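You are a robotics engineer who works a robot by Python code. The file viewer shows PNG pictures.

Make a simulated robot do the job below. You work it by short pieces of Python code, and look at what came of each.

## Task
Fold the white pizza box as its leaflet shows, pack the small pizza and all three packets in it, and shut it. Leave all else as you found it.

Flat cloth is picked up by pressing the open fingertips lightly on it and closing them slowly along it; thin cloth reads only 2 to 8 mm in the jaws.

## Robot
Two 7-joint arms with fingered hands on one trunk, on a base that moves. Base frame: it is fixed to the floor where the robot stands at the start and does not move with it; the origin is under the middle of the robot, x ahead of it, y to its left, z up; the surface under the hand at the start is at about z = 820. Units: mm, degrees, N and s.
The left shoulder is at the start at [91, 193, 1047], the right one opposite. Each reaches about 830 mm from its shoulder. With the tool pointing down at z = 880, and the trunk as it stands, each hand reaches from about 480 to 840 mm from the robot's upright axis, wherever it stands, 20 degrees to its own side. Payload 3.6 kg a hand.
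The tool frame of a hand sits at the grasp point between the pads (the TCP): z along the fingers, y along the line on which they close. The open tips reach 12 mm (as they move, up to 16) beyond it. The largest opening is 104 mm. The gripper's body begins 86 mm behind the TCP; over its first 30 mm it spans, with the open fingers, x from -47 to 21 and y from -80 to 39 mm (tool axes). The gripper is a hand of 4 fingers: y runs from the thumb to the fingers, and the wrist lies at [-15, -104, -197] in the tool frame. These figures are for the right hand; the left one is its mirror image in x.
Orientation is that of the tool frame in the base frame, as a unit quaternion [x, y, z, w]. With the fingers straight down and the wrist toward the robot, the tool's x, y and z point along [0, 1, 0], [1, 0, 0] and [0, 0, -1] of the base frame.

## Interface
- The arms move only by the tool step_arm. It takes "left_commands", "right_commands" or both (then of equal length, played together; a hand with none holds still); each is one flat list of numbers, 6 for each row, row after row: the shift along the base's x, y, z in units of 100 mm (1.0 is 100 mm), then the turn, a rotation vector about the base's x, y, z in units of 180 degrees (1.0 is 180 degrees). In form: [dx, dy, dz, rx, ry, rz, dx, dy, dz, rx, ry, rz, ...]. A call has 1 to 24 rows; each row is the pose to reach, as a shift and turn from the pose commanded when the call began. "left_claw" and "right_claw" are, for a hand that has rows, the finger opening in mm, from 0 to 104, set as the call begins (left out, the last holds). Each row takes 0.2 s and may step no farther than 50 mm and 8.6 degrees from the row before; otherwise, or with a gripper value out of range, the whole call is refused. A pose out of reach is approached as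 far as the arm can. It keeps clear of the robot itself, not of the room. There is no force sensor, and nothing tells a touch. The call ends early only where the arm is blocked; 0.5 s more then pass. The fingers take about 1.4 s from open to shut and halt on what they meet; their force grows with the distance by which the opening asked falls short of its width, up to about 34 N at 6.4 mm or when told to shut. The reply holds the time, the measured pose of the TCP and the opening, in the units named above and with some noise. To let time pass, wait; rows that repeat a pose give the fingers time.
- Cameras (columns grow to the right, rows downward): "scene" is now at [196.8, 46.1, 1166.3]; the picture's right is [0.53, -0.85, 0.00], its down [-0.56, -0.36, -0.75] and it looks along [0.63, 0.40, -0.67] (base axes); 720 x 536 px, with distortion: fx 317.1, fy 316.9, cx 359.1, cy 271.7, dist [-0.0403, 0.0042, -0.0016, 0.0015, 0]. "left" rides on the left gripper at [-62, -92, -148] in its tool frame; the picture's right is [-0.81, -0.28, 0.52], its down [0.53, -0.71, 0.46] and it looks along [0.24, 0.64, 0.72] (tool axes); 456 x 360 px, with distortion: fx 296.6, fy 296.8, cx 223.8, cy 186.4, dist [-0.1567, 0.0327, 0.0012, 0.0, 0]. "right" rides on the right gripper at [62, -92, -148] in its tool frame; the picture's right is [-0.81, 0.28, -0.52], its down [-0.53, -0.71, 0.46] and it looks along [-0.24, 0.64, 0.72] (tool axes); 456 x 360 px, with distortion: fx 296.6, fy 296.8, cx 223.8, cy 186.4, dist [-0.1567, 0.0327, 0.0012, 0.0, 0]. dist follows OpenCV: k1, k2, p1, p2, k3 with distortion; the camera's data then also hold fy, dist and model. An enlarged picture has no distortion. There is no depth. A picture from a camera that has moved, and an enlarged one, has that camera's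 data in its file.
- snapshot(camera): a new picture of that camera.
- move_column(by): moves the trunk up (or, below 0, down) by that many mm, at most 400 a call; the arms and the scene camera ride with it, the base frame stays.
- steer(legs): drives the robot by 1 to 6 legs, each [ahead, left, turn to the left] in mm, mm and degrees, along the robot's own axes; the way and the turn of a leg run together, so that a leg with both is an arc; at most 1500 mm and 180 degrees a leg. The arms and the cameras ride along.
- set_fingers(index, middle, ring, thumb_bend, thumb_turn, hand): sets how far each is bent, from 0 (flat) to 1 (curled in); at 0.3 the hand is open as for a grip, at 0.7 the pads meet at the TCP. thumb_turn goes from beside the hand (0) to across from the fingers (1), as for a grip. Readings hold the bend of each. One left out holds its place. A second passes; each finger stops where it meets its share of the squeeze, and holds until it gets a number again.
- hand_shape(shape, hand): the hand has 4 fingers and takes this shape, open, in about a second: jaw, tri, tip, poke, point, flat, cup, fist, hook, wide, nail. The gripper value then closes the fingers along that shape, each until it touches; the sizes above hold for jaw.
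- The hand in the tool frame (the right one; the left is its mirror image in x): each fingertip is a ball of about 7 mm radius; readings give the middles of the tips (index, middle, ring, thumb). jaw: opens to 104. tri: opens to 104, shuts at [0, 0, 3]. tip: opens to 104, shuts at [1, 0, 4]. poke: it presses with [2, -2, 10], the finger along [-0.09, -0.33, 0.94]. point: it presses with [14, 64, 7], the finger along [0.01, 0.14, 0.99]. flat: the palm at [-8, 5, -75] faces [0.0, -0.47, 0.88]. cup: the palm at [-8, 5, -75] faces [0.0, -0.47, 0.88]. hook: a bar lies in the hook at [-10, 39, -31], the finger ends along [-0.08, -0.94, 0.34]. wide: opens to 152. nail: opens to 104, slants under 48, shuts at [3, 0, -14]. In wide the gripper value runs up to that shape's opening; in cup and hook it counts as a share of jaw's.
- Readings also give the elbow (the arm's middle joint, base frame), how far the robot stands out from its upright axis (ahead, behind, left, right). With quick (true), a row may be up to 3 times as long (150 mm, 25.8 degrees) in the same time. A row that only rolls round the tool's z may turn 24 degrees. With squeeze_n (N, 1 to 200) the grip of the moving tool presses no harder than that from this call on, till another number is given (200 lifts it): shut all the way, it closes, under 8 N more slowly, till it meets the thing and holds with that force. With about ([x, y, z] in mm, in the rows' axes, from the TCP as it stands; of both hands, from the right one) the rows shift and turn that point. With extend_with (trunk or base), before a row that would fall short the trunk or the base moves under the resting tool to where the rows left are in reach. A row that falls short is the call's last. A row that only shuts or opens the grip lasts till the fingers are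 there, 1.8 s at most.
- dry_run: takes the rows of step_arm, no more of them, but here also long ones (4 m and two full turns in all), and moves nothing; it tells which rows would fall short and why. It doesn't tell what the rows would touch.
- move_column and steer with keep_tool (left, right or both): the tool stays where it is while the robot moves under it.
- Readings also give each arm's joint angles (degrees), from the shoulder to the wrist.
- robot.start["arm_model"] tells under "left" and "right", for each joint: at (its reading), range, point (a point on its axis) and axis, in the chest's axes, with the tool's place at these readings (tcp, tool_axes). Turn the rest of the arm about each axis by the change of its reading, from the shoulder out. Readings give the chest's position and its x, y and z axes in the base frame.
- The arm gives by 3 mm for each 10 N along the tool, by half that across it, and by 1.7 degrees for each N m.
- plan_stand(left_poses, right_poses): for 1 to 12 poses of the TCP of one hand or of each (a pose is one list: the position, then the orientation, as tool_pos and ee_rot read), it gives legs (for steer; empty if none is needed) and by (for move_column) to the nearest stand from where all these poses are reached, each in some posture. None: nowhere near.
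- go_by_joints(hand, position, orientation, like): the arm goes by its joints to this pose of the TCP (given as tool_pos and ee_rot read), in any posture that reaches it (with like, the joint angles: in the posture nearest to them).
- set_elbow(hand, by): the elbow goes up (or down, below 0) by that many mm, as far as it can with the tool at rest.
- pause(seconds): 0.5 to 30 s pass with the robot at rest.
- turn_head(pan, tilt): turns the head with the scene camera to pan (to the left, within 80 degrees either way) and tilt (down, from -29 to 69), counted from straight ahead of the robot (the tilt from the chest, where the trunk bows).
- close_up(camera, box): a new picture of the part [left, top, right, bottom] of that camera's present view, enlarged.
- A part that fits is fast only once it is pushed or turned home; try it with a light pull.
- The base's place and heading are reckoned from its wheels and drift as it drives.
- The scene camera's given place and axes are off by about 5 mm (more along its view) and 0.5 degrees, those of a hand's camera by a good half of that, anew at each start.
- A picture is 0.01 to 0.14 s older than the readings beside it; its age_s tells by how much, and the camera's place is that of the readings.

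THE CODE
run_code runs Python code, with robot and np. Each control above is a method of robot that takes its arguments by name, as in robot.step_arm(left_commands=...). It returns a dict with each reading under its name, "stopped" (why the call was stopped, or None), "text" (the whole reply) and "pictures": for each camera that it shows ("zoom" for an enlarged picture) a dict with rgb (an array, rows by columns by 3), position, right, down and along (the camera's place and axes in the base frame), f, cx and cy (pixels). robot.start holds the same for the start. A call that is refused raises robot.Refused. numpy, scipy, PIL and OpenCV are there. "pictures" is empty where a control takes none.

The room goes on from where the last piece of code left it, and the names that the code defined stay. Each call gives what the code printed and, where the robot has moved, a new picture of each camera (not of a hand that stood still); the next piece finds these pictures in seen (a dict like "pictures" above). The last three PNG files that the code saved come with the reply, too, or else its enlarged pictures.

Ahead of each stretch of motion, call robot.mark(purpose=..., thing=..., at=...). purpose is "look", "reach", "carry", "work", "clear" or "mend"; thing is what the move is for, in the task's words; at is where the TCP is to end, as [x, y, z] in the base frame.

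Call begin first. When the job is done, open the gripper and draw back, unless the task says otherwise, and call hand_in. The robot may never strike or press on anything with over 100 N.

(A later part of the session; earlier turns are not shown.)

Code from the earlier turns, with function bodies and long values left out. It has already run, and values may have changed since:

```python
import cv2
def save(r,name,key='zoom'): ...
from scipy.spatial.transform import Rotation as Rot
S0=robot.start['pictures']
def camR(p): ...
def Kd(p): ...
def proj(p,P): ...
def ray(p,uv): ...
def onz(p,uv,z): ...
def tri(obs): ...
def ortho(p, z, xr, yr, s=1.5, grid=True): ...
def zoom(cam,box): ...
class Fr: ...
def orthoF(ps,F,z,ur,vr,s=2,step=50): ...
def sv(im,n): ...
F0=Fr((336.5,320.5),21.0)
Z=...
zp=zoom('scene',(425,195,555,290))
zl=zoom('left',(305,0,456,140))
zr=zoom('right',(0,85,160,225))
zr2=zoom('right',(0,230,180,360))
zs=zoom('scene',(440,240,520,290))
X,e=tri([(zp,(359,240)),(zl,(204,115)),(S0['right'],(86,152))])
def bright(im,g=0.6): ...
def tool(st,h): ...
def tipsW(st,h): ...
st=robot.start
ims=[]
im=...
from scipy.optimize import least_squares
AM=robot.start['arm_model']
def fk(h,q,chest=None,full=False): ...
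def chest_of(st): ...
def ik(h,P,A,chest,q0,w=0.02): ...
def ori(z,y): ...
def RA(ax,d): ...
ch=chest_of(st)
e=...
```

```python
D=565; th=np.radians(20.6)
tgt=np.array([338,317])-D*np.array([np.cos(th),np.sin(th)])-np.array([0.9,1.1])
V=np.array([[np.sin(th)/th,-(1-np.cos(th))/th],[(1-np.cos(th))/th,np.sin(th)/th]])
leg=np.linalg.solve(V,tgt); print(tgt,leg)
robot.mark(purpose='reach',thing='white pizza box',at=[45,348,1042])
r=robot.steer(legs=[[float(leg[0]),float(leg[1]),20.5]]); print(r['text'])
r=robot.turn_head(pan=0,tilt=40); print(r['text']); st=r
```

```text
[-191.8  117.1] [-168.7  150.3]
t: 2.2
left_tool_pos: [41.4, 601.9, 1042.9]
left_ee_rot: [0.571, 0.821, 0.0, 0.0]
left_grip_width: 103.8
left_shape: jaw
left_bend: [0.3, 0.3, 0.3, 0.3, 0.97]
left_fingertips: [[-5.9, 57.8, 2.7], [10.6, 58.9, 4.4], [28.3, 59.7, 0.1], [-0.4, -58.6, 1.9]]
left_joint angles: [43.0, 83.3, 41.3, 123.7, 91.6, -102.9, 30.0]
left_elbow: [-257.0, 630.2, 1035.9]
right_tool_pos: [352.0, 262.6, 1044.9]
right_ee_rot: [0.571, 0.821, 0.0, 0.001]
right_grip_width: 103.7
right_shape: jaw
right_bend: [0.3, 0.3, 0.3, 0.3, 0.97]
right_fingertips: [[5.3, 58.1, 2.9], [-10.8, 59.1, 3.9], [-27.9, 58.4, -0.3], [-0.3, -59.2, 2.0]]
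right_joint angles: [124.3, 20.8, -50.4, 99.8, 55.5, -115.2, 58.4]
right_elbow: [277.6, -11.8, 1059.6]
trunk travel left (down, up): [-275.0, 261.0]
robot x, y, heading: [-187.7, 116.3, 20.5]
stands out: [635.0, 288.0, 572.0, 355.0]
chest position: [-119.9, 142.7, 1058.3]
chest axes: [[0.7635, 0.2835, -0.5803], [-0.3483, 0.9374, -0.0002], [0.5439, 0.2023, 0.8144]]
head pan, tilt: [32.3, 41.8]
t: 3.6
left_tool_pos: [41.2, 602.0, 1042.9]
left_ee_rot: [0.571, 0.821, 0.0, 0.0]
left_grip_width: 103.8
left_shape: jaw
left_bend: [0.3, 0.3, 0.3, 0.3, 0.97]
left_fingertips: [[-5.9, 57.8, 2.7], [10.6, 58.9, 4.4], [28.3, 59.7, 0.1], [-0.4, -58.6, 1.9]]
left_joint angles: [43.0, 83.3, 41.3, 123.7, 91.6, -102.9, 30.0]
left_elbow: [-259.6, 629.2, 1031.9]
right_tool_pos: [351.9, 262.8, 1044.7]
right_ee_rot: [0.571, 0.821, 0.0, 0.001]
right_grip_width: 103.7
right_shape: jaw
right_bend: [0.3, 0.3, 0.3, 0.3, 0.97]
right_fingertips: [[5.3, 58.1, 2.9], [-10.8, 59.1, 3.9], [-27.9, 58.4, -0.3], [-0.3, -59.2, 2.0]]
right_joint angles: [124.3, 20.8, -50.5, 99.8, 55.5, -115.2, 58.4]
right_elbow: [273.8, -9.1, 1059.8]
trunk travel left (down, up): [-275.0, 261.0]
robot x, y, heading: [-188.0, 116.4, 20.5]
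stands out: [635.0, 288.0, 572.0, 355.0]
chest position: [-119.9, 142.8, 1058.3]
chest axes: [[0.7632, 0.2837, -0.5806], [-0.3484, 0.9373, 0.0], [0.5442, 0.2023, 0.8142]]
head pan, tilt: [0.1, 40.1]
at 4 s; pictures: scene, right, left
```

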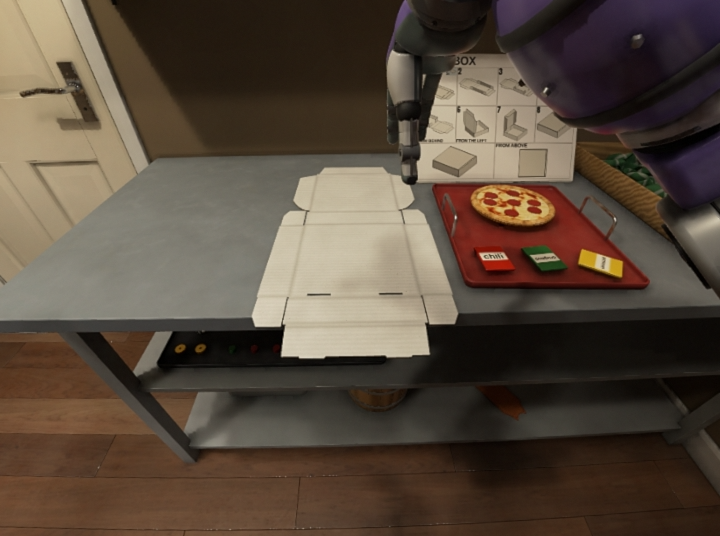

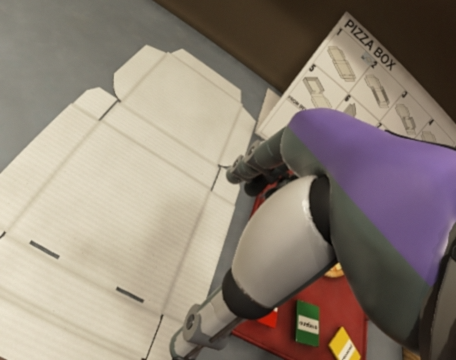

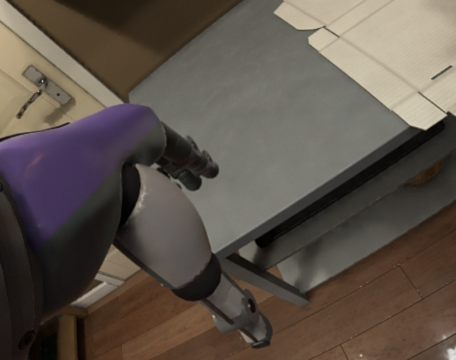

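```python
S1=dict(seen)
REFZ=Z
def patch(ps,F,z,c,half=14,s=4):
    us=c[0]+half-np.arange(2*half*s+1)/s; vs=c[1]+half-np.arange(2*half*s+1)/s
    U,V=np.meshgrid(us,vs,indexing='ij'); W=F.w(np.c_[U.ravel(),V.ravel(),np.full(U.size,z)])
    for p in ps[::-1]:
        uv=proj(p,W).reshape(*U.shape,2).astype(np.float32); h,w=p['rgb'].shape[:2]
        if uv.min()>=0 and uv[...,0].max()<w-1 and uv[...,1].max()<h-1:
            return cv2.cvtColor(cv2.remap(p['rgb'],uv[...,0],uv[...,1],cv2.INTER_CUBIC),cv2.COLOR_RGB2GRAY).astype(np.float32),p
    return None,None
LM={'slotL':(2.5,55.5),'slotR':(3.3,-57.5),'gapFL':(-3,103),'gapFR':(-2,-105),'gapBL':(208,104),'gapBR':(209,-103),'earBL':(262,146),'earBR':(264,-145),
    'lidL':(445,143),'lidR':(447,-139),'topL':(512,84),'topR':(513,-78),'notL':(465,99),'notR':(466,-95),'tipL':(-112,94),'tipR':(-111,-98),'earFL':(-56,142),'earFR':(-55,-146),'tabL':(-113,38),'tabR':(-112,-42)}
TM={k:patch(REFZ,F0,822,c,14) for k,c in LM.items()}
def match(ps,k,guess=None,sr=16,z=822):
    c=LM[k] if guess is None else guess
    for srr in (sr,sr//2):
        im,p=patch(ps,F0,z,c,14+srr)
        if im is not None: break
    if im is None: return None
    t=cv2.GaussianBlur(TM[k][0],(0,0),2); im=cv2.GaussianBlur(im,(0,0),1)
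    m=cv2.matchTemplate(im,t,cv2.TM_CCOEFF_NORMED); _,mx,_,loc=cv2.minMaxLoc(m)
    q=np.array([c[0]+srr-loc[1]/4,c[1]+srr-loc[0]/4,z])
    return q,mx,p,proj(p,F0.w(q))[0]
Z1=[S1['scene']]+[zoom('scene',b) for b in [(240,265,370,365),(345,265,475,365),(270,160,440,250)]]
R1=[S1['right']]+[zoom('right',b) for b in [(60,30,270,195),(0,205,190,355)]]
L1=[S1['left']]+[zoom('left',b) for b in [(260,0,456,155)]]
VIEWS={'s0':(REFZ,'scene',0),'l0':([S0['left'],zl],'left',0),'s1':(Z1,'scene',1),'r1':(R1,'right',1),'l1':(L1,'left',1)}
M={}
for n,(ps,cam,sid) in VIEWS.items():
    print(n,end=': ')
    for k in LM:
        m=match(ps,k)
        if m and m[1]>0.75: M[n,k]=m; print(k,(m[0][:2]-LM[k]).round(1),round(m[1],2),end='; ')
    print()
sv(orthoF(Z1,F0,822,(-140,290),(-200,200),2.0),'a.png')
sv(orthoF(R1,F0,822,(-140,540),(-200,200),1.5),'b.png')
```

```text
s0: slotL [0. 0.] 0.99; slotR [0. 0.] 0.99; gapFL [0. 0.] 0.99; gapFR [0. 0.] 0.99; gapBL [0. 0.] 0.99; gapBR [0. 0.] 0.99; earBL [0. 0.] 1.0; earBR [0. 0.] 1.0; lidL [0. 0.] 1.0; lidR [1.2 1.2] 0.92; topL [0. 0.] 1.0; topR [0. 0.] 1.0; notL [0. 0.] 1.0; notR [0. 0.] 1.0; tipL [0.2 0.8] 1.0; tipR [0.  0.2] 1.0; earFL [0. 0.] 1.0; earFR [0. 0.] 1.0; tabL [0. 0.] 0.99; tabR [0.2 0.5] 1.0; 
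l0: slotR [ 6.5 -8. ] 0.98; gapBR [ 7.2 -8.5] 0.96; earBR [ 7.2 -9. ] 0.98; lidR [ 10.  -10.8] 0.81; topL [ 8.8 -4. ] 0.76; topR [10. -9.] 0.97; notR [ 9.2 -9. ] 0.97; 
s1: slotL [ 2.  -2.5] 0.98; slotR [ 2.5 -2.8] 0.98; gapFL [1.5 1.5] 0.97; gapFR [2.8 1.2] 0.97; gapBL [2. 2.] 0.98; gapBR [3.  1.8] 0.83; earBL [2. 2.] 1.0; earBR [3.2 1.5] 1.0; lidL [2.2 2.2] 1.0; topL [2.5 2.2] 1.0; topR [3.2 2. ] 1.0; notL [2.2 2.5] 1.0; notR [3.2 2. ] 1.0; tipL [2.  1.8] 0.93; tipR [2.2 0.8] 0.98; earFL [1.5 2. ] 0.95; earFR [3. 1.] 0.97; tabL [2. 1.] 0.89; tabR [2.2 1.2] 0.97; 
r1: slotL [-2.2 -1.2] 0.97; slotR [-2.2 -5. ] 0.98; gapFR [-1.5 -0.2] 0.96; gapBL [-1.8 -0.8] 0.99; gapBR [-1.8 -0.5] 0.77; earBL [-1.8 -1. ] 1.0; earBR [-16.   -7.5] 0.78; lidL [-1.8 -1. ] 1.0; lidR [-2.5 -2.8] 0.84; topL [-1.8 -1. ] 1.0; topR [-2.2 -1.5] 0.99; notL [-1.8 -0.8] 1.0; notR [-2.2 -1.2] 0.99; 
l1: gapFL [ 5.8 -4.8] 0.95; gapBL [ 7. -5.] 0.97; earBL [ 6.8 -5.2] 1.0; lidL [ 7.8 -5.5] 0.99; topL [ 8.  -5.8] 0.99; notL [ 7.5 -5. ] 0.99; earFL [ 5.5 -5. ] 0.95;
at 4 s; pictures: a.png, b.png
```

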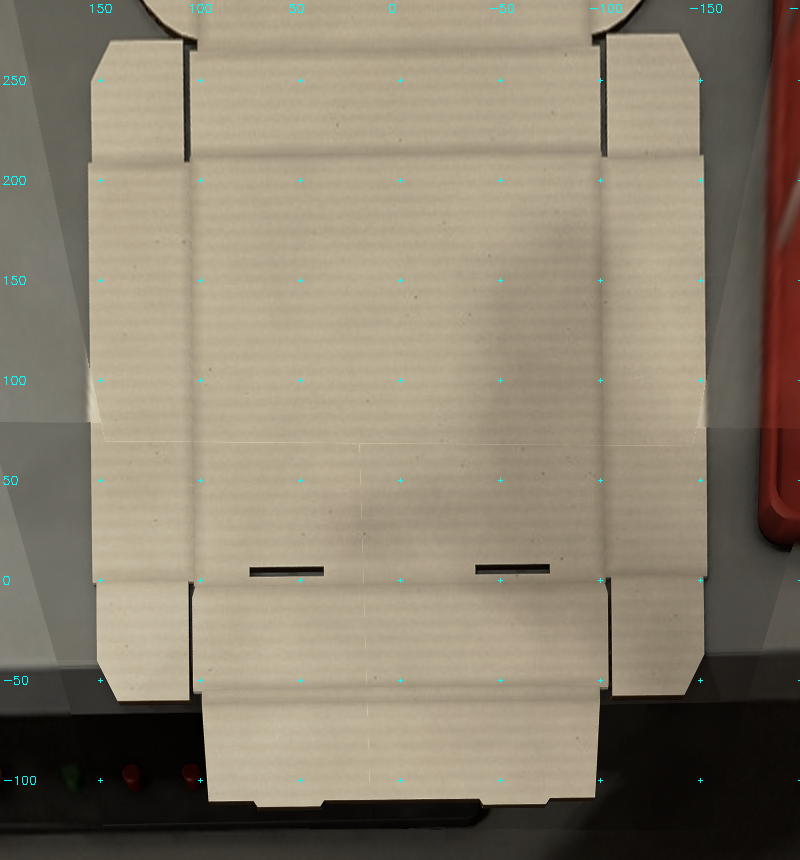

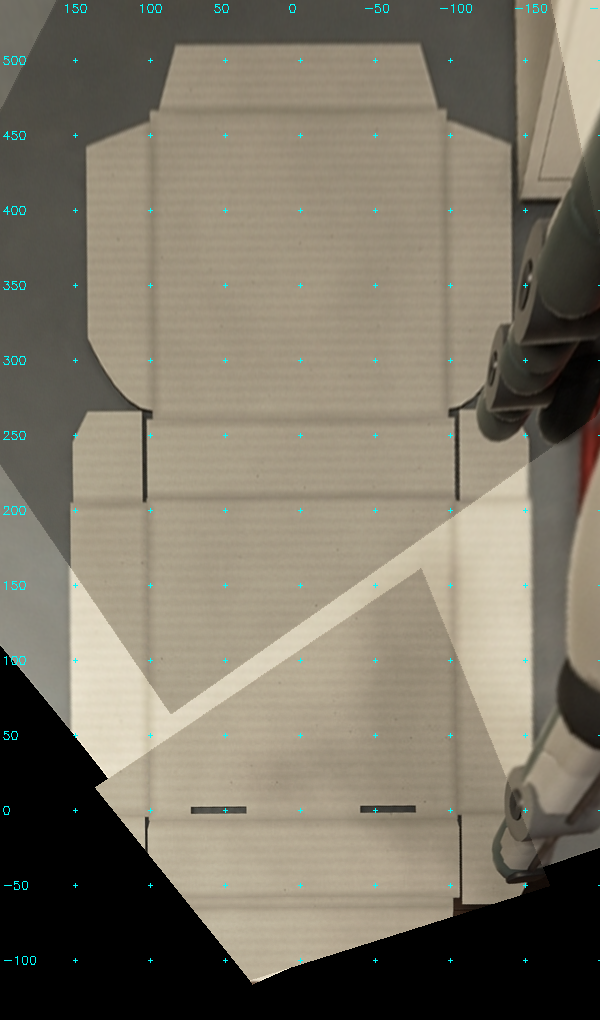

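```python
CAL={c:np.zeros(6) for c in('scene','left','right')}
def cor(p,cam,cal=None,od=None):
    e=(CAL if cal is None else cal)[cam]; R=camR(p)
    R2=Rot.from_rotvec(np.radians(e[3:])).as_matrix().T@R
    pos=p['position']+e[:3]@R
    if od is not None:
        Ro=RA([0,0,1],od[2]); R2=R2@Ro.T; pos=Ro@pos+np.array([od[0],od[1],0])
    q=dict(p); q.update(position=pos,right=R2[0],down=R2[1],along=R2[2]); return q
OBS=[]
for (n,k),m in M.items():
    if m[1]<0.9 or k.startswith('slot') or (k=='lidR' ): continue
    OBS.append((k,VIEWS[n][1],VIEWS[n][2],m[2],m[3]))
# pizza centre slice at start
EX=[('pz','scene',0,zp,np.array((359,240.))),('pz','left',0,zl,np.array((204,115.))),('pz','right',0,zr,np.array((262,181.)))]
def BA(OBS,EX,ex0,show=True):
    ks=sorted({o[0] for o in OBS}); es=sorted({o[0] for o in EX})
    x0=np.r_[np.zeros(18),np.zeros(3),822,np.array([F0.w([*LM[k],0])[:2] for k in ks]).ravel(),np.array([ex0[e] for e in es]).ravel()]
    groups={}
    for o in OBS+EX: groups.setdefault(id(o[3]),[]).append(o)
    def un(x):
        cal={c:x[6*i:6*i+6] for i,c in enumerate(('scene','left','right'))}
        P={k:np.r_[x[22+2*i:24+2*i],x[21]] for i,k in enumerate(ks)}; o=22+2*len(ks)
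        P.update({e:x[o+3*i:o+3*i+3] for i,e in enumerate(es)}); return cal,x[18:21],P
    def f(x):
        cal,od,P=un(x); r=[]
        for g in groups.values():
            p=cor(g[0][3],g[0][1],cal,od if g[0][2]==0 else None)
            X=np.array([P[o[0]] for o in g]); d=np.linalg.norm(X-p['position'],axis=1)
            r.append(((proj(p,X)-np.array([o[4] for o in g]))/p['f']*d[:,None]/0.6).ravel())
        r.append(cal['scene']/[3,3,5,.35,.35,.35]); r.append(cal['left']/[2,2,3,.2,.2,.2]); r.append(cal['right']/[2,2,3,.2,.2,.2]); r.append(od/[4,4,.4]); r.append([(x[21]-823)/4])
        return np.concatenate(r)
    s=least_squares(f,x0,loss='soft_l1'); cal,od,P=un(s.x)
    cov=np.linalg.inv(s.jac.T@s.jac); sd=np.sqrt(np.diag(cov))
    if show:
        with np.printoptions(precision=2): print(cal,od,'z',s.x[21],'rms',np.sqrt(np.mean(s.fun**2)),'sd',sd[:24])
    return cal,od,P
CAL,OD,PW=BA(OBS,EX,{'pz':[688,90,854]})
for k in PW: print(k,F0.l(PW[k]),LM.get(k))
```

```text
{'scene': array([ 7.37, -0.73, -0.14, -0.06,  0.05,  0.09]), 'left': array([ 1.69,  2.45, -1.94,  0.  ,  0.33, -0.18]), 'right': array([ 5.42, -0.54,  2.61, -0.11,  0.01, -0.14])} [-0.19  0.54  0.15] z 823.854408244187 rms 0.7818755614264764 sd [2.23 1.64 1.85 0.09 0.14 0.13 2.16 2.09 2.15 0.12 0.23 0.15 2.77 1.69 2.27 0.17 0.15 0.17 1.27 1.29 0.07 2.81 4.4  2.91]
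earBL [261.  139.  823.9] (262, 146)
earBR [ 263.4 -151.   823.9] (264, -145)
earFL [-55.6 135.1 823.9] (-56, 142)
earFR [ -54.  -151.9  823.9] (-55, -146)
gapBL [207.6  97.4 823.9] (208, 104)
gapBR [ 208.7 -109.1  823.9] (209, -103)
gapFL [ -2.7  96.3 823.9] (-3, 103)
gapFR [  -1.1 -110.9  823.9] (-2, -105)
lidL [442.7 135.9 823.9] (445, 143)
notL [462.7  92.5 823.9] (465, 99)
notR [ 464.  -100.9  823.9] (466, -95)
tabL [-112.1   31.3  823.9] (-113, 38)
tabR [-110.8  -48.   823.9] (-112, -42)
tipL [-110.9   87.9  823.9] (-112, 94)
tipR [-110.  -104.2  823.9] (-111, -98)
topL [509.4  77.2 823.9] (512, 84)
topR [510.7 -84.1 823.9] (513, -78)
pz [ 248.  -344.6  852.7] None
at 4 s; pictures: none, as the robot has not moved
```

```python
from scipy.interpolate import CubicSpline, PchipInterpolator
from scipy.spatial.transform import Slerp, RotationSpline
B=Fr(F0.w([-2,-7.9,0]),21.5); ZT=823.3
print(B.o)
CMD={}
def sync(h,s=None):
    s=st if s is None else s
    p,R=tool(s,h); CMD[h]=(p,R.as_matrix())
sync('left'); sync('right')
MX=np.diag([1.,-1,1])
def mir(P,A):  # left pose -> right pose (box frame)
    return MX@np.array(P,float), MX@A@np.diag([-1.,1,1])
def cur(h,F=None):
    F=B if F is None else F
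    return F.l(CMD[h][0]),F.R.T@CMD[h][1]
def meas(h,F=None):
    F=B if F is None else F
    p,R=tool(st,h); return F.l(p),F.R.T@R.as_matrix()
def angd(A,Bm): return np.degrees(Rot.from_matrix(A@Bm.T).magnitude())
def dense(ws,smooth=True,mm=35,dg=7.):
    # ws: list of (P,A) incl. start; returns function of 0..1 and number of rows
    P=np.array([w[0] for w in ws],float); Rs=Rot.from_matrix([w[1] for w in ws])
    d=np.array([max(np.linalg.norm(P[i+1]-P[i])/mm,angd(ws[i+1][1],ws[i][1])/dg,1e-3) for i in range(len(ws)-1)])
    t=np.r_[0,np.cumsum(d)]; T=t[-1]; t=t/T
    if smooth and len(ws)>2: fp=PchipInterpolator(t,P)
    else: fp=lambda x:np.array([np.interp(x,t,P[:,k]) for k in range(3)]).T
    sl=Slerp(t,Rs)
    return (lambda x:(np.array(fp(np.clip(x,0,1))),sl(np.clip(x,0,1)).as_matrix())),T
def path(h,ws,n=None,F=None,ease=True,**kw):
    f,T=dense([cur(h,F)]+list(ws),**kw)
    n=n or max(1,int(np.ceil(T*(1.1 if ease else 1))))
    x=np.arange(1,n+1)/n
    if ease: x=0.75*x+0.25*(x*x*(3-2*x))
    return [f(a) for a in x]
def rows(h,poses,F=None,base=None):
    F=B if F is None else F
    p0,A0=CMD[h] if base is None else base; out=[]
    for P,A in poses:
        out+=list((F.w(P)-p0)/100)+list(Rot.from_matrix(F.R@A@A0.T).as_rotvec()/np.pi)
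    return [float(a) for a in out]
def chk(h,poses,F=None):
    pr=cur(h,F); m=[0,0]
    for p in poses:
        m=[max(m[0],np.linalg.norm(p[0]-pr[0])),max(m[1],angd(p[1],pr[1]))]; pr=p
    return np.round(m,1)
def dry(L=None,R=None,F=None):
    kw={}
    for h,ps in(('left',L),('right',R)):
        if ps is not None:
            if len(ps)>24: ps=[ps[int(round(i))] for i in np.linspace(0,len(ps)-1,24)]
            kw[h+'_commands']=rows(h,ps,F)
    print(robot.dry_run(**kw)['text'])
def rep():
    for h in('left','right'):
        P,A=meas(h); c=cur(h)
        print(h,'P',P,'err',P-c[0],round(angd(A,c[1]),1),'w',st[h+'_grip_width'],'q',np.round(st[h+'_joint angles']).astype(int),'el',B.l(st[h+'_elbow']).round())
def go(L=None,R=None,lc=None,rc=None,F=None,quiet=False,**kw):
    global st
    F=B if F is None else F
    n=max(len(L or []),len(R or []))
    if L: L=list(L)+[L[-1]]*(n-len(L))
    if R: R=list(R)+[R[-1]]*(n-len(R))
    nc=int(np.ceil(n/24)); sz=int(np.ceil(n/nc))
    for i in range(0,n,sz):
        a=dict(kw)
        for h,ps,c in(('left',L,lc),('right',R,rc)):
            if ps:
                a[h+'_commands']=rows(h,ps[i:i+sz],F)
                if c is not None and i==0: a[h+'_claw']=float(c)
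        st=robot.step_arm(**a)
        for h,ps in(('left',L),('right',R)):
            if ps: P,A=ps[i:i+sz][-1]; CMD[h]=(F.w(P),F.R@A)
        if st['stopped'] or 'short' in st['text']:
            print('STOPPED',st['text']); 
            rep()
            for h,ps in(('left',L),('right',R)):
                if ps: sync(h)
            return False
    if not quiet: rep()
    return True
def mk(purpose,thing,P,F=None):
    F=B if F is None else F
    robot.mark(purpose=purpose,thing=thing,at=[float(round(a,1)) for a in F.w(P)])
def jpath(h,poses,F=None,q=None,every=3,w=0.02):
    F=B if F is None else F
    q=np.array(st[h+'_joint angles']) if q is None else q; ch=chest_of(st)
    for i,(P,A) in enumerate(poses):
        q,e,er=ik(h,F.w(P),F.R@A,ch,q,w)
        if i%every==0 or i==len(poses)-1 or e>2: print(i,q.round(),round(e,1),round(er,1),F.l(fk(h,q,ch,True)[2][3]).round())
    return q
psi=25
A0=ori([np.cos(np.radians(psi)),-np.sin(np.radians(psi)),0],[0,0,1])
PG=np.array([-51,129,ZT-1.5]); PRE=PG-A0[:,2]*45
print(cur('left')[0],cur('right')[0])
Lp=path('left',[(np.array([-130,200,880.]),RA([0,1,0],20)@A0),(PRE,A0)],n=18)
Rp=path('right',[mir([-100,150,930.],RA([0,1,0],35)@A0),mir(PRE,A0)],n=18)
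print(chk('left',Lp),chk('right',Rp)); dry(Lp,Rp)
jpath('left',Lp); jpath('right',Rp)
```

```text
[337.5 312.4   0. ]
[-169.5  378.  1042.9] [  -4.7  -51.4 1044.7]
[21.2  5.8] [18.8  5.9]
left hand would fall short: row 5, 6, 7, 8, 9, 10, 11, 12, 13, 14, 15, 16, 17, 18 (row 5: joint 4 at its end (1 is at the shoulder); short by 6.0 mm and 2.0 degrees; another posture of the arm reaches the last pose; with extend_with the robot looks for a place from which the rows are in reach)
right hand would fall short: row 6, 7, 8, 9, 10, 11, 12, 13, 14, 15, 16, 17, 18 (row 6: joint 4 at its end (1 is at the shoulder); short by 4.0 mm and 1.0 degrees; another posture of the arm reaches the last pose; with extend_with the robot looks for a place from which the rows are in reach)
left fingertips at the last pose, as now bent (base frame): [[201.0, 411.0, 879.0], [203.0, 428.0, 880.0], [200.0, 445.0, 881.0], [200.0, 417.0, 762.0]]
right fingertips at the last pose, as now bent (base frame): [[305.0, 147.0, 880.0], [318.0, 136.0, 881.0], [328.0, 122.0, 881.0], [309.0, 142.0, 763.0]]
0 [  43.   79.   43.  128.   89. -103.   31.] 0.0 0.0 [-435.  511. 1008.]
3 [ 41.  61.  49. 141.  81. -99.  30.] 0.0 0.0 [-430.  485.  917.]
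4 [ 39.  55.  51. 143.  79. -95.  27.] 5.0 1.6 [-435.  471.  889.]
5 [ 35.  50.  52. 143.  79. -90.  21.] 13.6 4.3 [-447.  456.  864.]
6 [ 32.  43.  52. 143.  79. -83.  14.] 20.8 6.6 [-459.  431.  833.]
7 [ 32.  32.  51. 143.  79. -80.   3.] 25.8 8.2 [-462.  385.  792.]
8 [ 35.  16.  51. 143.  78. -81. -10.] 27.6 8.7 [-449.  309.  753.]
9 [ 40.  -2.  55. 143.  78. -86. -26.] 25.6 8.0 [-425.  214.  737.]
10 [ 45. -18.  61. 143.  78. -91. -40.] 19.7 6.2 [-402.  129.  749.]
11 [ 35. -22.  53. 143.  82. -78. -48.] 10.8 3.4 [-457.  107.  748.]
12 [ 24. -22.  43. 143.  85. -65. -56.] 0.0 0.0 [-510.  104.  752.]
15 [ 18. -22.  31. 125. 110. -59. -94.] 0.0 0.0 [-533.  100.  758.]
17 [  22.  -22.   28.  111.  120.  -65. -113.] 0.0 0.0 [-511.   99.  754.]
0 [ 122.   25.  -49.  108.   55. -114.   60.] 0.0 0.0 [-185. -301. 1046.]
3 [ 109.   40.  -42.  132.   50. -104.   64.] 0.0 0.0 [-230. -372.  998.]
5 [ 96.  51. -35. 143.  45. -91.  64.] 5.7 1.5 [-286. -419.  963.]
6 [ 82.  52. -23. 143.  44. -84.  56.] 19.7 5.1 [-314. -423.  927.]
7 [ 63.  44.  -5. 143.  44. -76.  41.] 30.0 7.6 [-351. -401.  859.]
8 [ 46.  29.  10. 143.  47. -67.  19.] 33.6 8.5 [-400. -339.  785.]
9 [ 36.  11.  18. 143.  54. -61.  -4.] 29.4 7.7 [-444. -252.  743.]
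10 [ 31.  -3.  23. 143.  60. -58. -22.] 19.9 5.4 [-473. -178.  733.]
11 [ 26. -11.  24. 143.  66. -55. -37.] 9.5 2.7 [-497. -132.  738.]
12 [ 22. -14.  23. 142.  73. -51. -48.] 0.0 0.0 [-521. -116.  744.]
15 [ 22. -22.  28. 123. 106. -59. -92.] 0.0 0.0 [-518.  -78.  755.]
17 [  26.  -22.   31.  109.  118.  -68. -109.] 0.0 0.0 [-499.  -80.  752.]
at 4 s; pictures: scene
```

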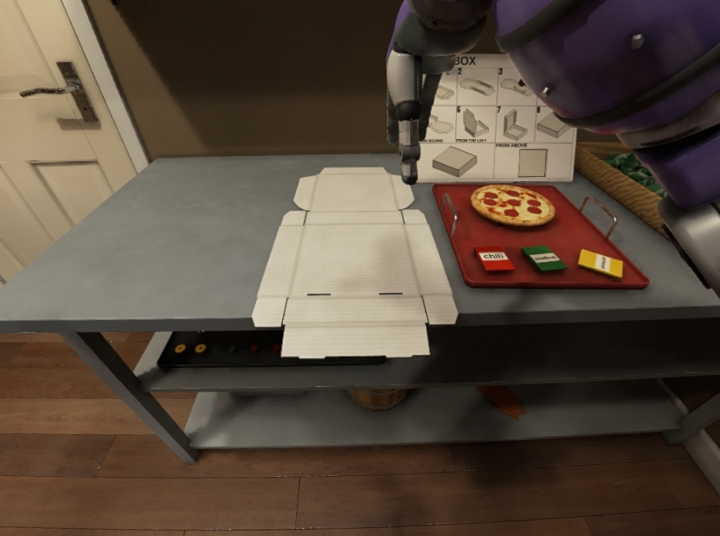

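```python
ch=chest_of(st)
def roll(a,P=PG,A=A0,hv=102.5,hz=ZT-1.5):
    Rr=RA([1,0,0],a); c=np.array([0,hv,hz]); return c+Rr@(P-c),Rr@A
qL,_,_=ik('left',B.w(PRE),B.R@A0,ch,[25,25,-13,100,0,40,20],0.05); print(qL)
def jinterp(h,q0,q1,n,bump=None):
    out=[]
    for x in np.arange(1,n+1)/n:
        q=np.array(q0)*(1-x)+np.array(q1)*x
        if bump is not None: q=q+np.array(bump)*4*x*(1-x)
        P,A=fk(h,q,ch); out.append((B.l(P),B.R.T@A))
    return out
for h in('left','right'):
    ps=jinterp(h,st[h+'_joint angles'],qL,10)
    for P,A in ps: print(h,P.round(),A[:,2].round(2),(P+A@[0,-60,5]).round())
Lp=jinterp('left',st['left_joint angles'],qL,14); Rp=jinterp('right',st['right_joint angles'],qL,14)
rl=[roll(a) for a in (0,12,25,38,50,62,75,88,100,110)]
dry(Lp+rl,Rp+[mir(*p) for p in rl])
```

```text
[ 14.6  20.   -6.8 110.8   2.9  41.4  16.5]
left [-109.  377. 1015.] [ 0.2 -0.1 -1. ] [-168.  376. 1001.]
left [-59. 377. 987.] [ 0.3 -0.2 -0.9] [-114.  375.  964.]
left [-19. 377. 957.] [ 0.5 -0.2 -0.9] [-71. 372. 926.]
left [  8. 373. 927.] [ 0.6 -0.2 -0.8] [-38. 367. 888.]
left [ 22. 361. 896.] [ 0.7 -0.2 -0.7] [-17. 354. 851.]
left [ 24. 338. 869.] [ 0.8 -0.2 -0.6] [ -9. 333. 818.]
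left [ 13. 304. 846.] [ 0.8 -0.3 -0.5] [-11. 300. 791.]
left [-10. 260. 830.] [ 0.9 -0.3 -0.3] [-26. 257. 772.]
left [-45. 206. 821.] [ 0.9 -0.3 -0.2] [-51. 205. 761.]
left [-92. 148. 822.] [ 0.9 -0.4  0. ] [-87. 146. 762.]
right [  29.  -14. 1007.] [ 0.1  0.2 -1. ] [-30. -19. 997.]
right [ 55.  13. 979.] [ 0.1  0.4 -0.9] [ -2.   5. 961.]
right [ 75.  24. 956.] [ 0.2  0.5 -0.8] [ 21.  17. 930.]
right [ 88.  19. 936.] [ 0.4  0.6 -0.7] [ 39.  17. 901.]
right [ 91.   1. 915.] [ 0.5  0.7 -0.6] [ 48.   3. 873.]
right [ 82. -28. 893.] [ 0.6  0.7 -0.5] [ 47. -20. 845.]
right [ 59. -62. 871.] [ 0.7  0.6 -0.3] [ 33. -51. 818.]
right [ 20. -96. 851.] [ 0.8  0.5 -0.2] [  5. -85. 793.]
right [ -33. -124.  834.] [ 0.9  0.4 -0.1] [ -38. -116.  774.]
right [ -97. -144.  822.] [0.9 0.4 0. ] [ -93. -142.  762.]
every row is in reach
left fingertips at the last pose, as now bent (base frame): [[276.0, 333.0, 820.0], [285.0, 330.0, 834.0], [291.0, 325.0, 850.0], [238.0, 434.0, 866.0]]
right fingertips at the last pose, as now bent (base frame): [[306.0, 255.0, 821.0], [312.0, 264.0, 834.0], [313.0, 271.0, 850.0], [347.0, 156.0, 866.0]]
at 4 s; pictures: scene
```

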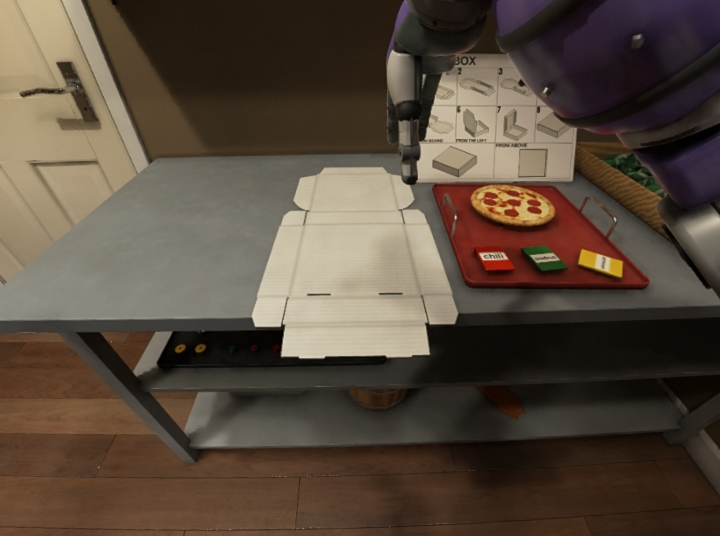

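```python
def pit(d,yaw): # left hand: pointing ahead, pitched down d, yawed inward
    return RA([0,0,1],-yaw)@RA([0,1,0],d)@ori([1,0,0],[0,0,1])
Lp=path('left',[(np.array([-40,310,1010.]),pit(50,15)),(np.array([-60,210,920.]),pit(10,25)),(PRE,A0)],n=18)
Rp=path('right',[mir([10,150,1010.],pit(50,25)),mir([-50,180,920.],pit(10,25)),mir(PRE,A0)],n=18)
print(chk('left',Lp),chk('right',Rp))
for P,A in Rp[8:]: print(P.round(),(P+A@[0,-38,8]).round(),(P+A@[21,-80,-86]).round())
rl=[roll(a) for a in (0,25,50,75,95,110)]
dry(Lp+rl,Rp+[mir(*p) for p in rl])
jpath('left',Lp); jpath('right',Rp)
```

```text
[28.1  6.7] [29.2  6.8]
[   6. -158. 1000.] [ -12. -166.  966.] [-109. -189.  999.]
[  -2. -165.  987.] [ -16. -172.  952.] [-116. -195.  973.]
[ -14. -171.  972.] [ -24. -176.  935.] [-126. -200.  944.]
[ -27. -176.  955.] [ -33. -179.  917.] [-135. -204.  914.]
[ -40. -179.  937.] [ -42. -180.  898.] [-143. -204.  884.]
[ -51. -180.  918.] [ -50. -179.  880.] [-149. -202.  854.]
[ -61. -176.  897.] [ -58. -175.  858.] [-157. -198.  828.]
[ -72. -168.  872.] [ -67. -166.  833.] [-164. -188.  799.]
[ -82. -158.  846.] [ -76. -156.  808.] [-172. -177.  770.]
[ -92. -148.  822.] [ -85. -145.  784.] [-179. -165.  742.]
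every row is in reach
left fingertips at the last pose, as now bent (base frame): [[276.0, 333.0, 820.0], [285.0, 330.0, 834.0], [291.0, 325.0, 850.0], [238.0, 434.0, 866.0]]
right fingertips at the last pose, as now bent (base frame): [[306.0, 255.0, 821.0], [312.0, 264.0, 834.0], [313.0, 271.0, 850.0], [347.0, 156.0, 866.0]]
0 [ 42.  83.  40. 124.  89. -97.  29.] 0.0 0.0 [-437.  513. 1030.]
3 [ 41.  78.  32. 126.  78. -75.  26.] 0.0 0.0 [-433.  510. 1002.]
6 [ 37.  64.  28. 132.  63. -57.  20.] 0.0 0.0 [-434.  488.  923.]
9 [ 26.  43.  26. 138.  54. -34.   6.] 0.0 0.0 [-475.  426.  828.]
12 [ 15.  44.   6. 131.  49.  11.  -4.] 0.0 0.0 [-516.  422.  829.]
15 [ 17.  39. -12. 120.  36.  34.  -6.] 0.0 0.0 [-516.  396.  805.]
17 [ 18.  34. -20. 111.  29.  46.  -6.] 0.0 0.0 [-515.  371.  787.]
0 [ 123.   25.  -50.  104.   55. -111.   56.] 0.0 0.0 [-184. -300. 1051.]
3 [112.  39. -44. 118.  51. -94.  48.] 0.0 0.0 [-226. -369. 1008.]
6 [ 93.  55. -35. 127.  48. -64.  39.] 0.0 0.0 [-306. -434.  965.]
9 [ 58.  61. -17. 133.  26. -32.  44.] 0.0 0.0 [-395. -453.  910.]
12 [ 26.  40.   0. 130.   8.   0.  35.] 0.0 0.0 [-490. -383.  806.]
15 [ 18.  27.  -2. 119.   3.  27.  26.] 0.0 0.0 [-536. -322.  772.]
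17 [ 16.  21.  -6. 109.   0.  42.  22.] 0.0 0.0 [-547. -289.  761.]
at 4 s; pictures: scene
```

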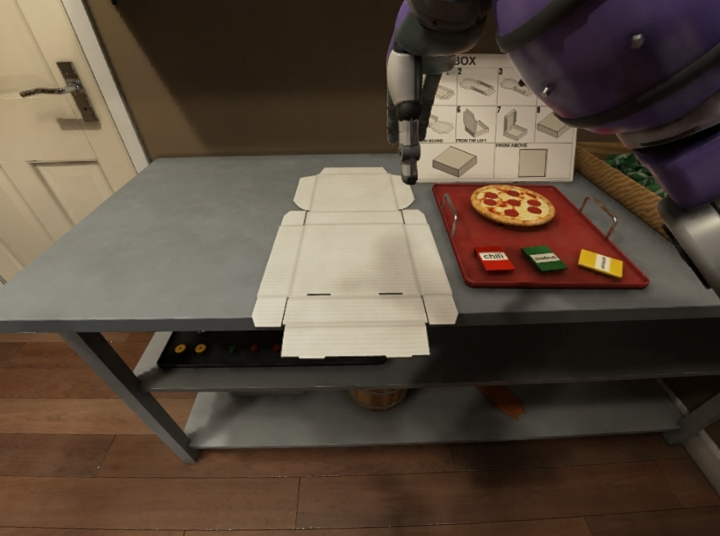

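```python
Lp=path('left',[(np.array([-40,310,1010.]),pit(50,15)),(np.array([-70,205,915.]),pit(10,25)),(PRE,A0)],n=18)
Rp=path('right',[mir([5,150,1010.],pit(50,25)),mir([-66,182,915.],pit(10,25)),mir(PRE,A0)],n=18)
mk('reach','white pizza box: front ears of the side walls',PRE)
go(Lp,Rp,lc=36,rc=36); print(st['text'])
```

```text
left P [-90.5 146.8 821.4] err [ 1.3 -1.3 -0.4] 0.1 w 35.3 q [ 20  37 -24 111  34  48 -10] el [-503.  384.  795.]
right P [ -89.9 -147.3  822.6] err [1.9 0.7 0.8] 0.3 w 34.3 q [ 16  13   1 109 -15  43  35] el [-553. -252.  753.]
t: 8.2
left_tool_pos: [199.5, 415.8, 821.4]
left_ee_rot: [0.516, 0.484, 0.484, 0.515]
left_grip_width: 35.3
left_shape: jaw
left_bend: [0.56, 0.56, 0.56, 0.56, 1.0]
left_fingertips: [[-6.0, 25.6, 4.4], [10.8, 25.6, 3.6], [26.8, 26.2, -0.5], [0.2, -26.7, 2.8]]
left_joint angles: [20.2, 37.4, -23.7, 110.6, 33.7, 47.7, -9.7]
left_elbow: [-271.1, 485.6, 795.4]
right_tool_pos: [307.8, 142.4, 822.6]
right_ee_rot: [0.26, 0.658, 0.657, 0.261]
right_grip_width: 34.3
right_shape: jaw
right_bend: [0.56, 0.56, 0.56, 0.57, 1.0]
right_fingertips: [[5.5, 25.0, 3.7], [-11.5, 24.9, 4.4], [-27.0, 25.5, -0.1], [-0.3, -25.7, 2.7]]
right_joint angles: [15.9, 12.8, 0.9, 109.2, -15.1, 43.2, 34.9]
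right_elbow: [-85.1, -124.4, 753.0]
left joints allow a turn about the tool's z of: [120.0, -120.0]
right joints allow a turn about the tool's z of: [40.0, -170.0]
trunk travel left (down, up): [-275.0, 261.0]
robot x, y, heading: [-188.0, 116.4, 20.5]
stands out: [498.0, 288.0, 450.0, 341.0]
chest position: [-119.8, 142.8, 1058.0]
chest axes: [[0.763, 0.2836, -0.5808], [-0.3484, 0.9373, 0.0], [0.5444, 0.2024, 0.814]]
head pan, tilt: [0.1, 40.1]
at 8 s; pictures: scene, right, left
```

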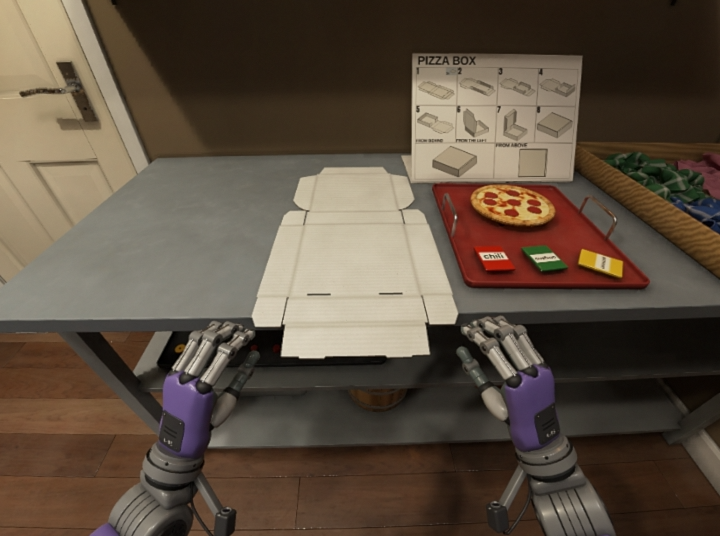

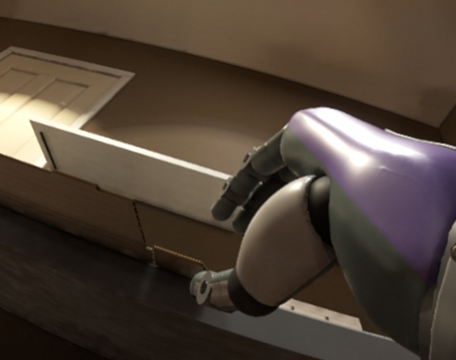

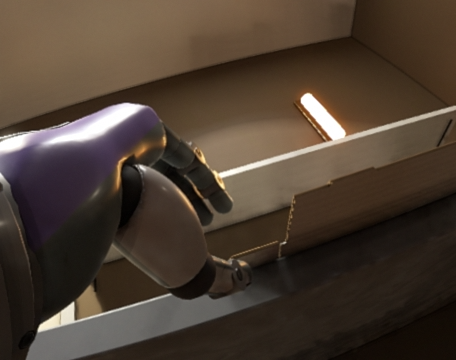

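```python
def Zm(cam,box): return cor(zoom(cam,box),cam)
def snap(cam): return cor(robot.snapshot(camera=cam)['pictures'][cam],cam)
def look(cam,P,half,F=None):
    F=B if F is None else F
    p=snap(cam); W=F.w(P); uv=proj(p,W)[0]; d=np.linalg.norm(W-p['position']); r=half*p['f']/d
    h,w=p['rgb'].shape[:2]; rx=r*w/h
    x0=np.clip(uv[0]-rx,0,max(0,w-2*rx)); y0=np.clip(uv[1]-r,0,max(0,h-2*r))
    return Zm(cam,(x0,y0,min(w,x0+2*rx),min(h,y0+2*r)))
def Hm(ax,c,a):
    R=RA(ax,a); c=np.array(c,float); T=np.eye(4); T[:3,:3]=R; T[:3,3]=c-R@c; return T
HV=102.5; LB=213.; HW=53.
def boxmodel(sL=0,sR=0,eFL=0,eFR=0,eBL=0,eBR=0,fw=0,f1=0,f2=0,bw=0,lid=0,lL=0,lR=0,lF=0,z=None):
    z=ZT if z is None else z; hz=ZT-1.5; out={}
    def add(n,T,pts): out[n]=(np.c_[np.array(pts,float),np.full(len(pts),z),np.ones(len(pts))]@T.T)[:,:3]
    add('floor',np.eye(4),[(0,-HV),(0,HV),(LB,HV),(LB,-HV)])
    for s,a,ef,eb,n in((1,sL,eFL,eBL,'L'),(-1,sR,eFR,eBR,'R')):
        T=Hm([s,0,0],[0,s*HV,hz],a); add('s'+n,T,[(1,s*HV),(1,s*153.5),(210.5,s*153.5),(210.5,s*HV)])
        add('eF'+n,T@Hm([0,1,0],[1,0,hz],ef),[(1,s*105.3),(1,s*152),(-38,s*152),(-58,s*142),(-58,s*105.3)])
        add('eB'+n,T@Hm([0,-1,0],[210.5,0,hz],eb),[(210.5,s*105.3),(210.5,s*152),(250,s*152),(270,s*142),(270,s*105.3)])
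        add('slot'+n,np.eye(4),[(3,s*38),(7.5,s*38),(7.5,s*75),(3,s*75)])
    T=Hm([0,1,0],[0,0,hz],fw); add('fw',T,[(0,-103.5),(0,103.5),(-53,103.5),(-53,-103.5)])
    T=T@Hm([0,1,0],[-53,0,hz],f1); add('f1',T,[(-53,-99),(-53,99),(-59.5,99),(-59.5,-99)])
    T=T@Hm([0,1,0],[-59.5,0,hz],f2); add('f2',T,[(-59.5,-99),(-59.5,99),(-108.5,96.5),(-108.5,73),(-111.5,71),(-111.5,39),(-108.5,37),(-108.5,-37),(-111.5,-39),(-111.5,-71),(-108.5,-73),(-108.5,-96.5)])
    T=Hm([0,-1,0],[LB,0,hz],bw); add('bw',T,[(LB,-102),(LB,102),(265,102),(265,-102)])
    T=T@Hm([0,-1,0],[265,0,hz],lid); add('lid',T,[(265,-98.3),(265,98.3),(469,98.3),(469,-98.3)])
    for s,a,n in((1,lL,'L'),(-1,lR,'R')):
        add('l'+n,T@Hm([s,0,0],[0,s*98.3,hz],a),[(270,s*98.3),(274,s*109),(290,s*126),(318,s*141),(445.5,s*141),(462,s*98.3)])
    add('lF',T@Hm([0,-1,0],[469,0,hz],lF),[(469,-92.5),(512,-81),(512,81),(469,92.5)])
    return out
def draw(p,polys=None,tips=True,g=0.7,F=None,pts=None,scale=1):
    F=B if F is None else F
    im=bright(p['rgb'],g)
    if scale!=1: im=cv2.resize(im,None,fx=scale,fy=scale,interpolation=cv2.INTER_CUBIC)
    for k,P in (polys or {}).items():
        P=np.array(P,float); Q=np.vstack([np.linspace(P[i],P[(i+1)%len(P)],8) for i in range(len(P))])
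        uv=proj(p,F.w(Q))*scale+(scale-1)/2
        for a,b in zip(uv[:-1],uv[1:]):
            if np.abs(np.r_[a,b]).max()<4000: cv2.line(im,tuple((a*8).astype(int)),tuple((b*8).astype(int)),(0,255,255),1,cv2.LINE_AA,3)
    if tips:
        for h in('left','right'):
            for t in tipsW(st,h):
                uv=proj(p,t)[0]*scale; d=(t-p['position'])@p['along']
                if d>20 and np.abs(uv).max()<4000: cv2.circle(im,tuple(int(a) for a in uv),int(7*p['f']*scale/d),(0,255,0),1)
    for t in (pts if pts is not None else []):
        uv=proj(p,F.w(t))[0]*scale
        if np.abs(uv).max()<4000: cv2.drawMarker(im,tuple(int(a) for a in uv),(255,0,255),cv2.MARKER_CROSS,9,1)
    return im
pl=look('left',[-70,100,820],55); pr=look('right',[-70,-100,820],55)
m=boxmodel(z=ZT-3); m={k:m[k] for k in('eFL','eFR','f1','f2')}
sv(np.hstack([draw(pl,m,g=0.5,scale=2),draw(pr,m,g=0.5,scale=2)]),'a.png')
ps1=look('scene',[-60,130,820],60); ps2=look('scene',[-60,-130,820],60)
m=boxmodel(); m['edge']=[(-39,-300,ZT-3),(-39,300,ZT-3)]
sv(np.hstack([draw(ps1,m),draw(ps2,m)]),'b.png')
sv(draw(look('scene',[130,0,820],230),m),'c.png')
```

```text
at 8 s; pictures: a.png, b.png, c.png
```

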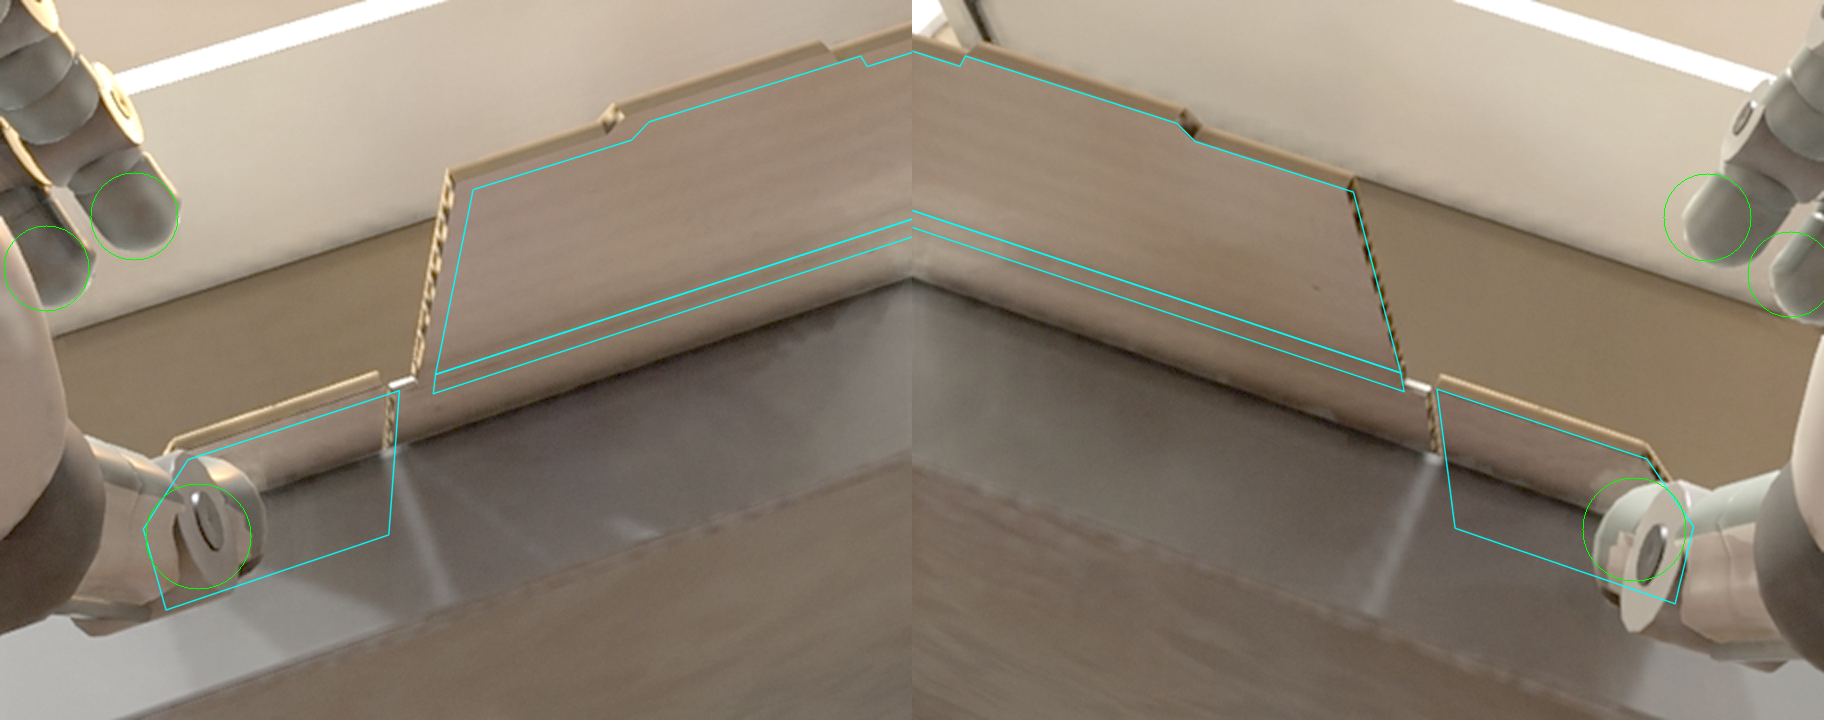

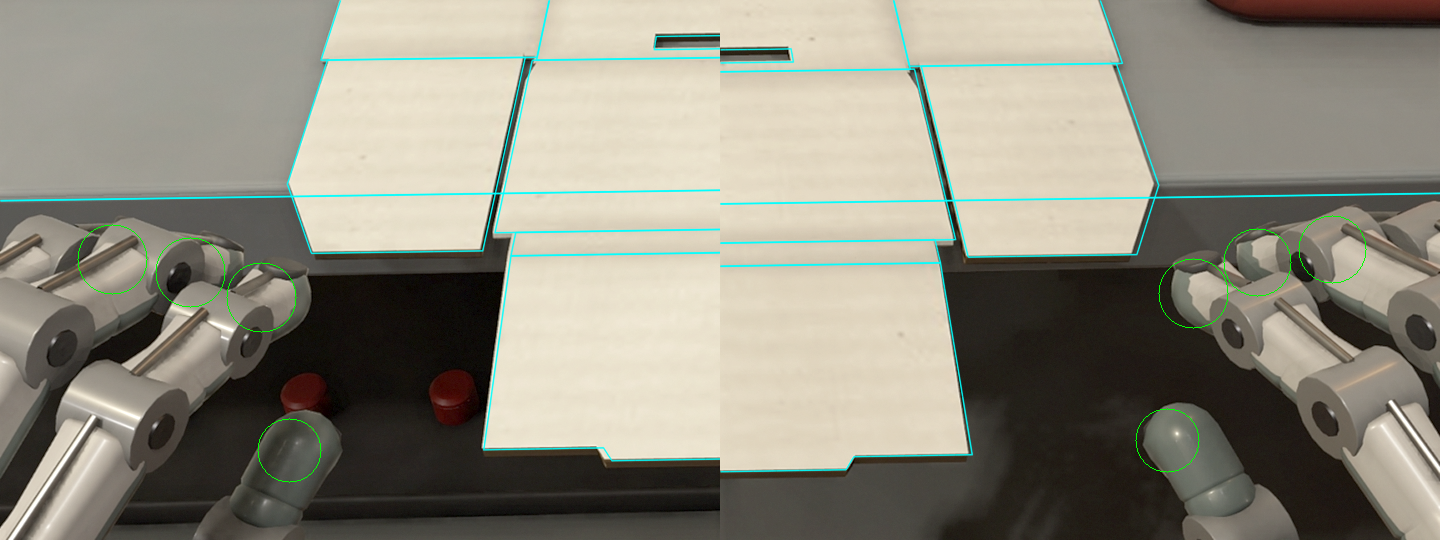

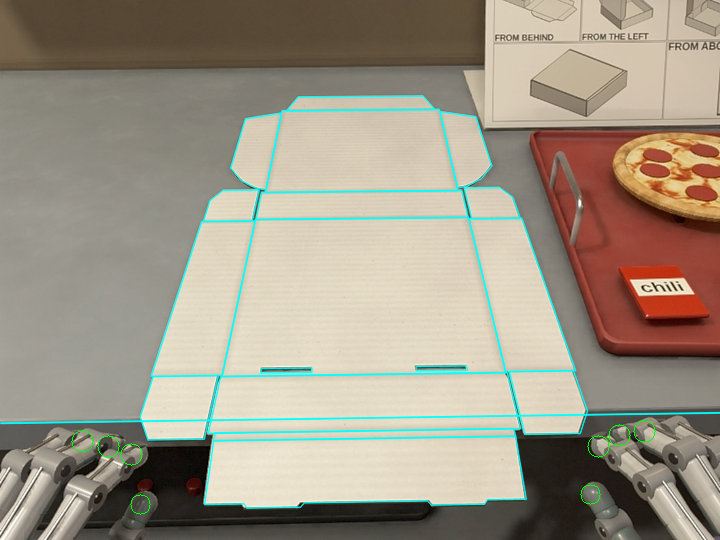

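```python
def uncor(p,cam):
    e=CAL[cam]; R2=camR(p); R=Rot.from_rotvec(np.radians(e[3:])).as_matrix()@R2
    q=dict(p); q.update(position=p['position']-e[:3]@R,right=R[0],down=R[1],along=R[2]); return q
upl,upr,us1,us2=uncor(pl,'left'),uncor(pr,'right'),uncor(ps1,'scene'),uncor(ps2,'scene')
def h2(u,v): return np.array([(u-0.5)/2,(v-0.5)/2])
# top corners: in the views from below these are the upper rim of the cut edge
EX2=[('c1','left',1,upl,h2(447,170)),('c1','scene',1,us1,np.array([484,447.])),
     ('c2','left',1,upl,h2(376,371)),('c2','scene',1,us1,np.array([485,251.])),
     ('c3','left',1,upl,h2(171,439)),('c3','scene',1,us1,np.array([313,253.])),
     ('c4','right',1,upr,h2(442,175)),('c4','scene',1,us2,np.array([250,455.])),
     ('c5','right',1,upr,h2(530,374)),('c5','scene',1,us2,np.array([246,257.])),
     ('c6','right',1,upr,h2(735,443)),('c6','scene',1,us2,np.array([414,254.]))]
ex0={'pz':[688,90,854]}
for k,c in zip(('c1','c2','c3','c4','c5','c6'),((-108,96),(-58,105),(-58,142),(-108,-96),(-58,-105),(-58,-142))): ex0[k]=B.w([*c,823])
CAL2,OD,PW=BA(OBS,EX+EX2,ex0)
for k in PW: print(k,B.l(PW[k]))
```

```text
{'scene': array([ 6.16, -0.34, -0.66, -0.04,  0.05,  0.1 ]), 'left': array([ 3.16,  3.39, -1.92,  0.04,  0.24, -0.25]), 'right': array([ 4.95,  0.  ,  1.48, -0.09, -0.06, -0.12])} [-0.55  1.09  0.16] z 824.9855682434206 rms 0.7151354792816038 sd [1.96 1.53 1.68 0.09 0.14 0.12 1.9  1.77 1.88 0.11 0.2  0.14 1.9  1.51 1.64 0.16 0.13 0.15 1.1  0.93 0.07 2.13 2.23 2.67]
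earBL [262.  145.3 825. ]
earBR [ 261.9 -143.8  825. ]
earFL [-53.8 144.1 825. ]
earFR [ -54.7 -142.   825. ]
gapBL [208.4 104.3 825. ]
gapBR [ 207.7 -101.7  825. ]
gapFL [ -1.4 105.  825. ]
gapFR [  -1.5 -101.6  825. ]
lidL [443.4 140.8 825. ]
notL [463.   97.2 825. ]
notR [462.5 -95.7 825. ]
tabL [-111.    41.2  825. ]
tabR [-110.4  -37.9  825. ]
tipL [-109.3   97.6  825. ]
tipR [-110.1  -93.8  825. ]
topL [509.5  81.6 825. ]
topR [509.1 -79.3 825. ]
c1 [-108.4   97.7  823.3]
c2 [-58.5 106.4 823.3]
c3 [-58.4 142.8 823.2]
c4 [-108.4  -94.9  822.1]
c5 [ -57.6 -104.2  822.2]
c6 [ -57.5 -140.7  822.1]
pz [ 245.4 -337.   853.3]
at 8 s; pictures: none, as the robot has not moved
```

```python
CAL=CAL2; B=Fr(B.w([0.2,1.0,0]),21.4); ZT=823.5
PG=np.array([-51.5,130,ZT-1.2])
mk('reach','white pizza box: front ears of the side walls',PG)
Lp=path('left',[(PG,A0)],n=4); Rp=path('right',[mir(PG,A0)],n=4)
go(Lp,Rp,lc=20,rc=20)
go([Lp[-1]],[Rp[-1]],lc=0,rc=0)
print(st['left_fingertips'],st['right_fingertips'])
def both(h=55,m=None,u=-50,v=125,z=825):
    return np.hstack([draw(look('scene',[u,v,z],h),m),draw(look('scene',[u,-v,z],h),m)])
sv(both(55,boxmodel()),'a.png')
```

```text
left P [-51.4 129.7 821.9] err [ 0.1 -0.3 -0.4] 0.2 w 19.9 q [ 28  34 -26 105  33  44  -8] el [-472.  366.  781.]
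right P [ -52.1 -129.1  822.9] err [-0.6  0.9  0.6] 0.5 w 17.7 q [ 24  13  -4 104 -13  40  32] el [-510. -251.  742.]
left P [-51.3 130.1 822.3] err [0.2 0.1 0. ] 0.2 w 0.0 q [ 28  34 -26 105  33  44  -9] el [-472.  366.  781.]
right P [ -52.4 -129.   822.7] err [-0.9  1.   0.4] 0.5 w 0.0 q [ 23  13  -4 104 -13  40  32] el [-511. -252.  742.]
[[-6.3, 6.2, 4.4], [10.9, 5.7, 3.9], [28.3, 5.3, 1.1], [0.0, -6.3, 2.3]] [[5.5, 5.1, 4.4], [-11.1, 5.7, 2.8], [-27.6, 1.8, 2.0], [-0.1, -7.1, 2.3]]
at 11 s; pictures: scene, right, left, a.png
```

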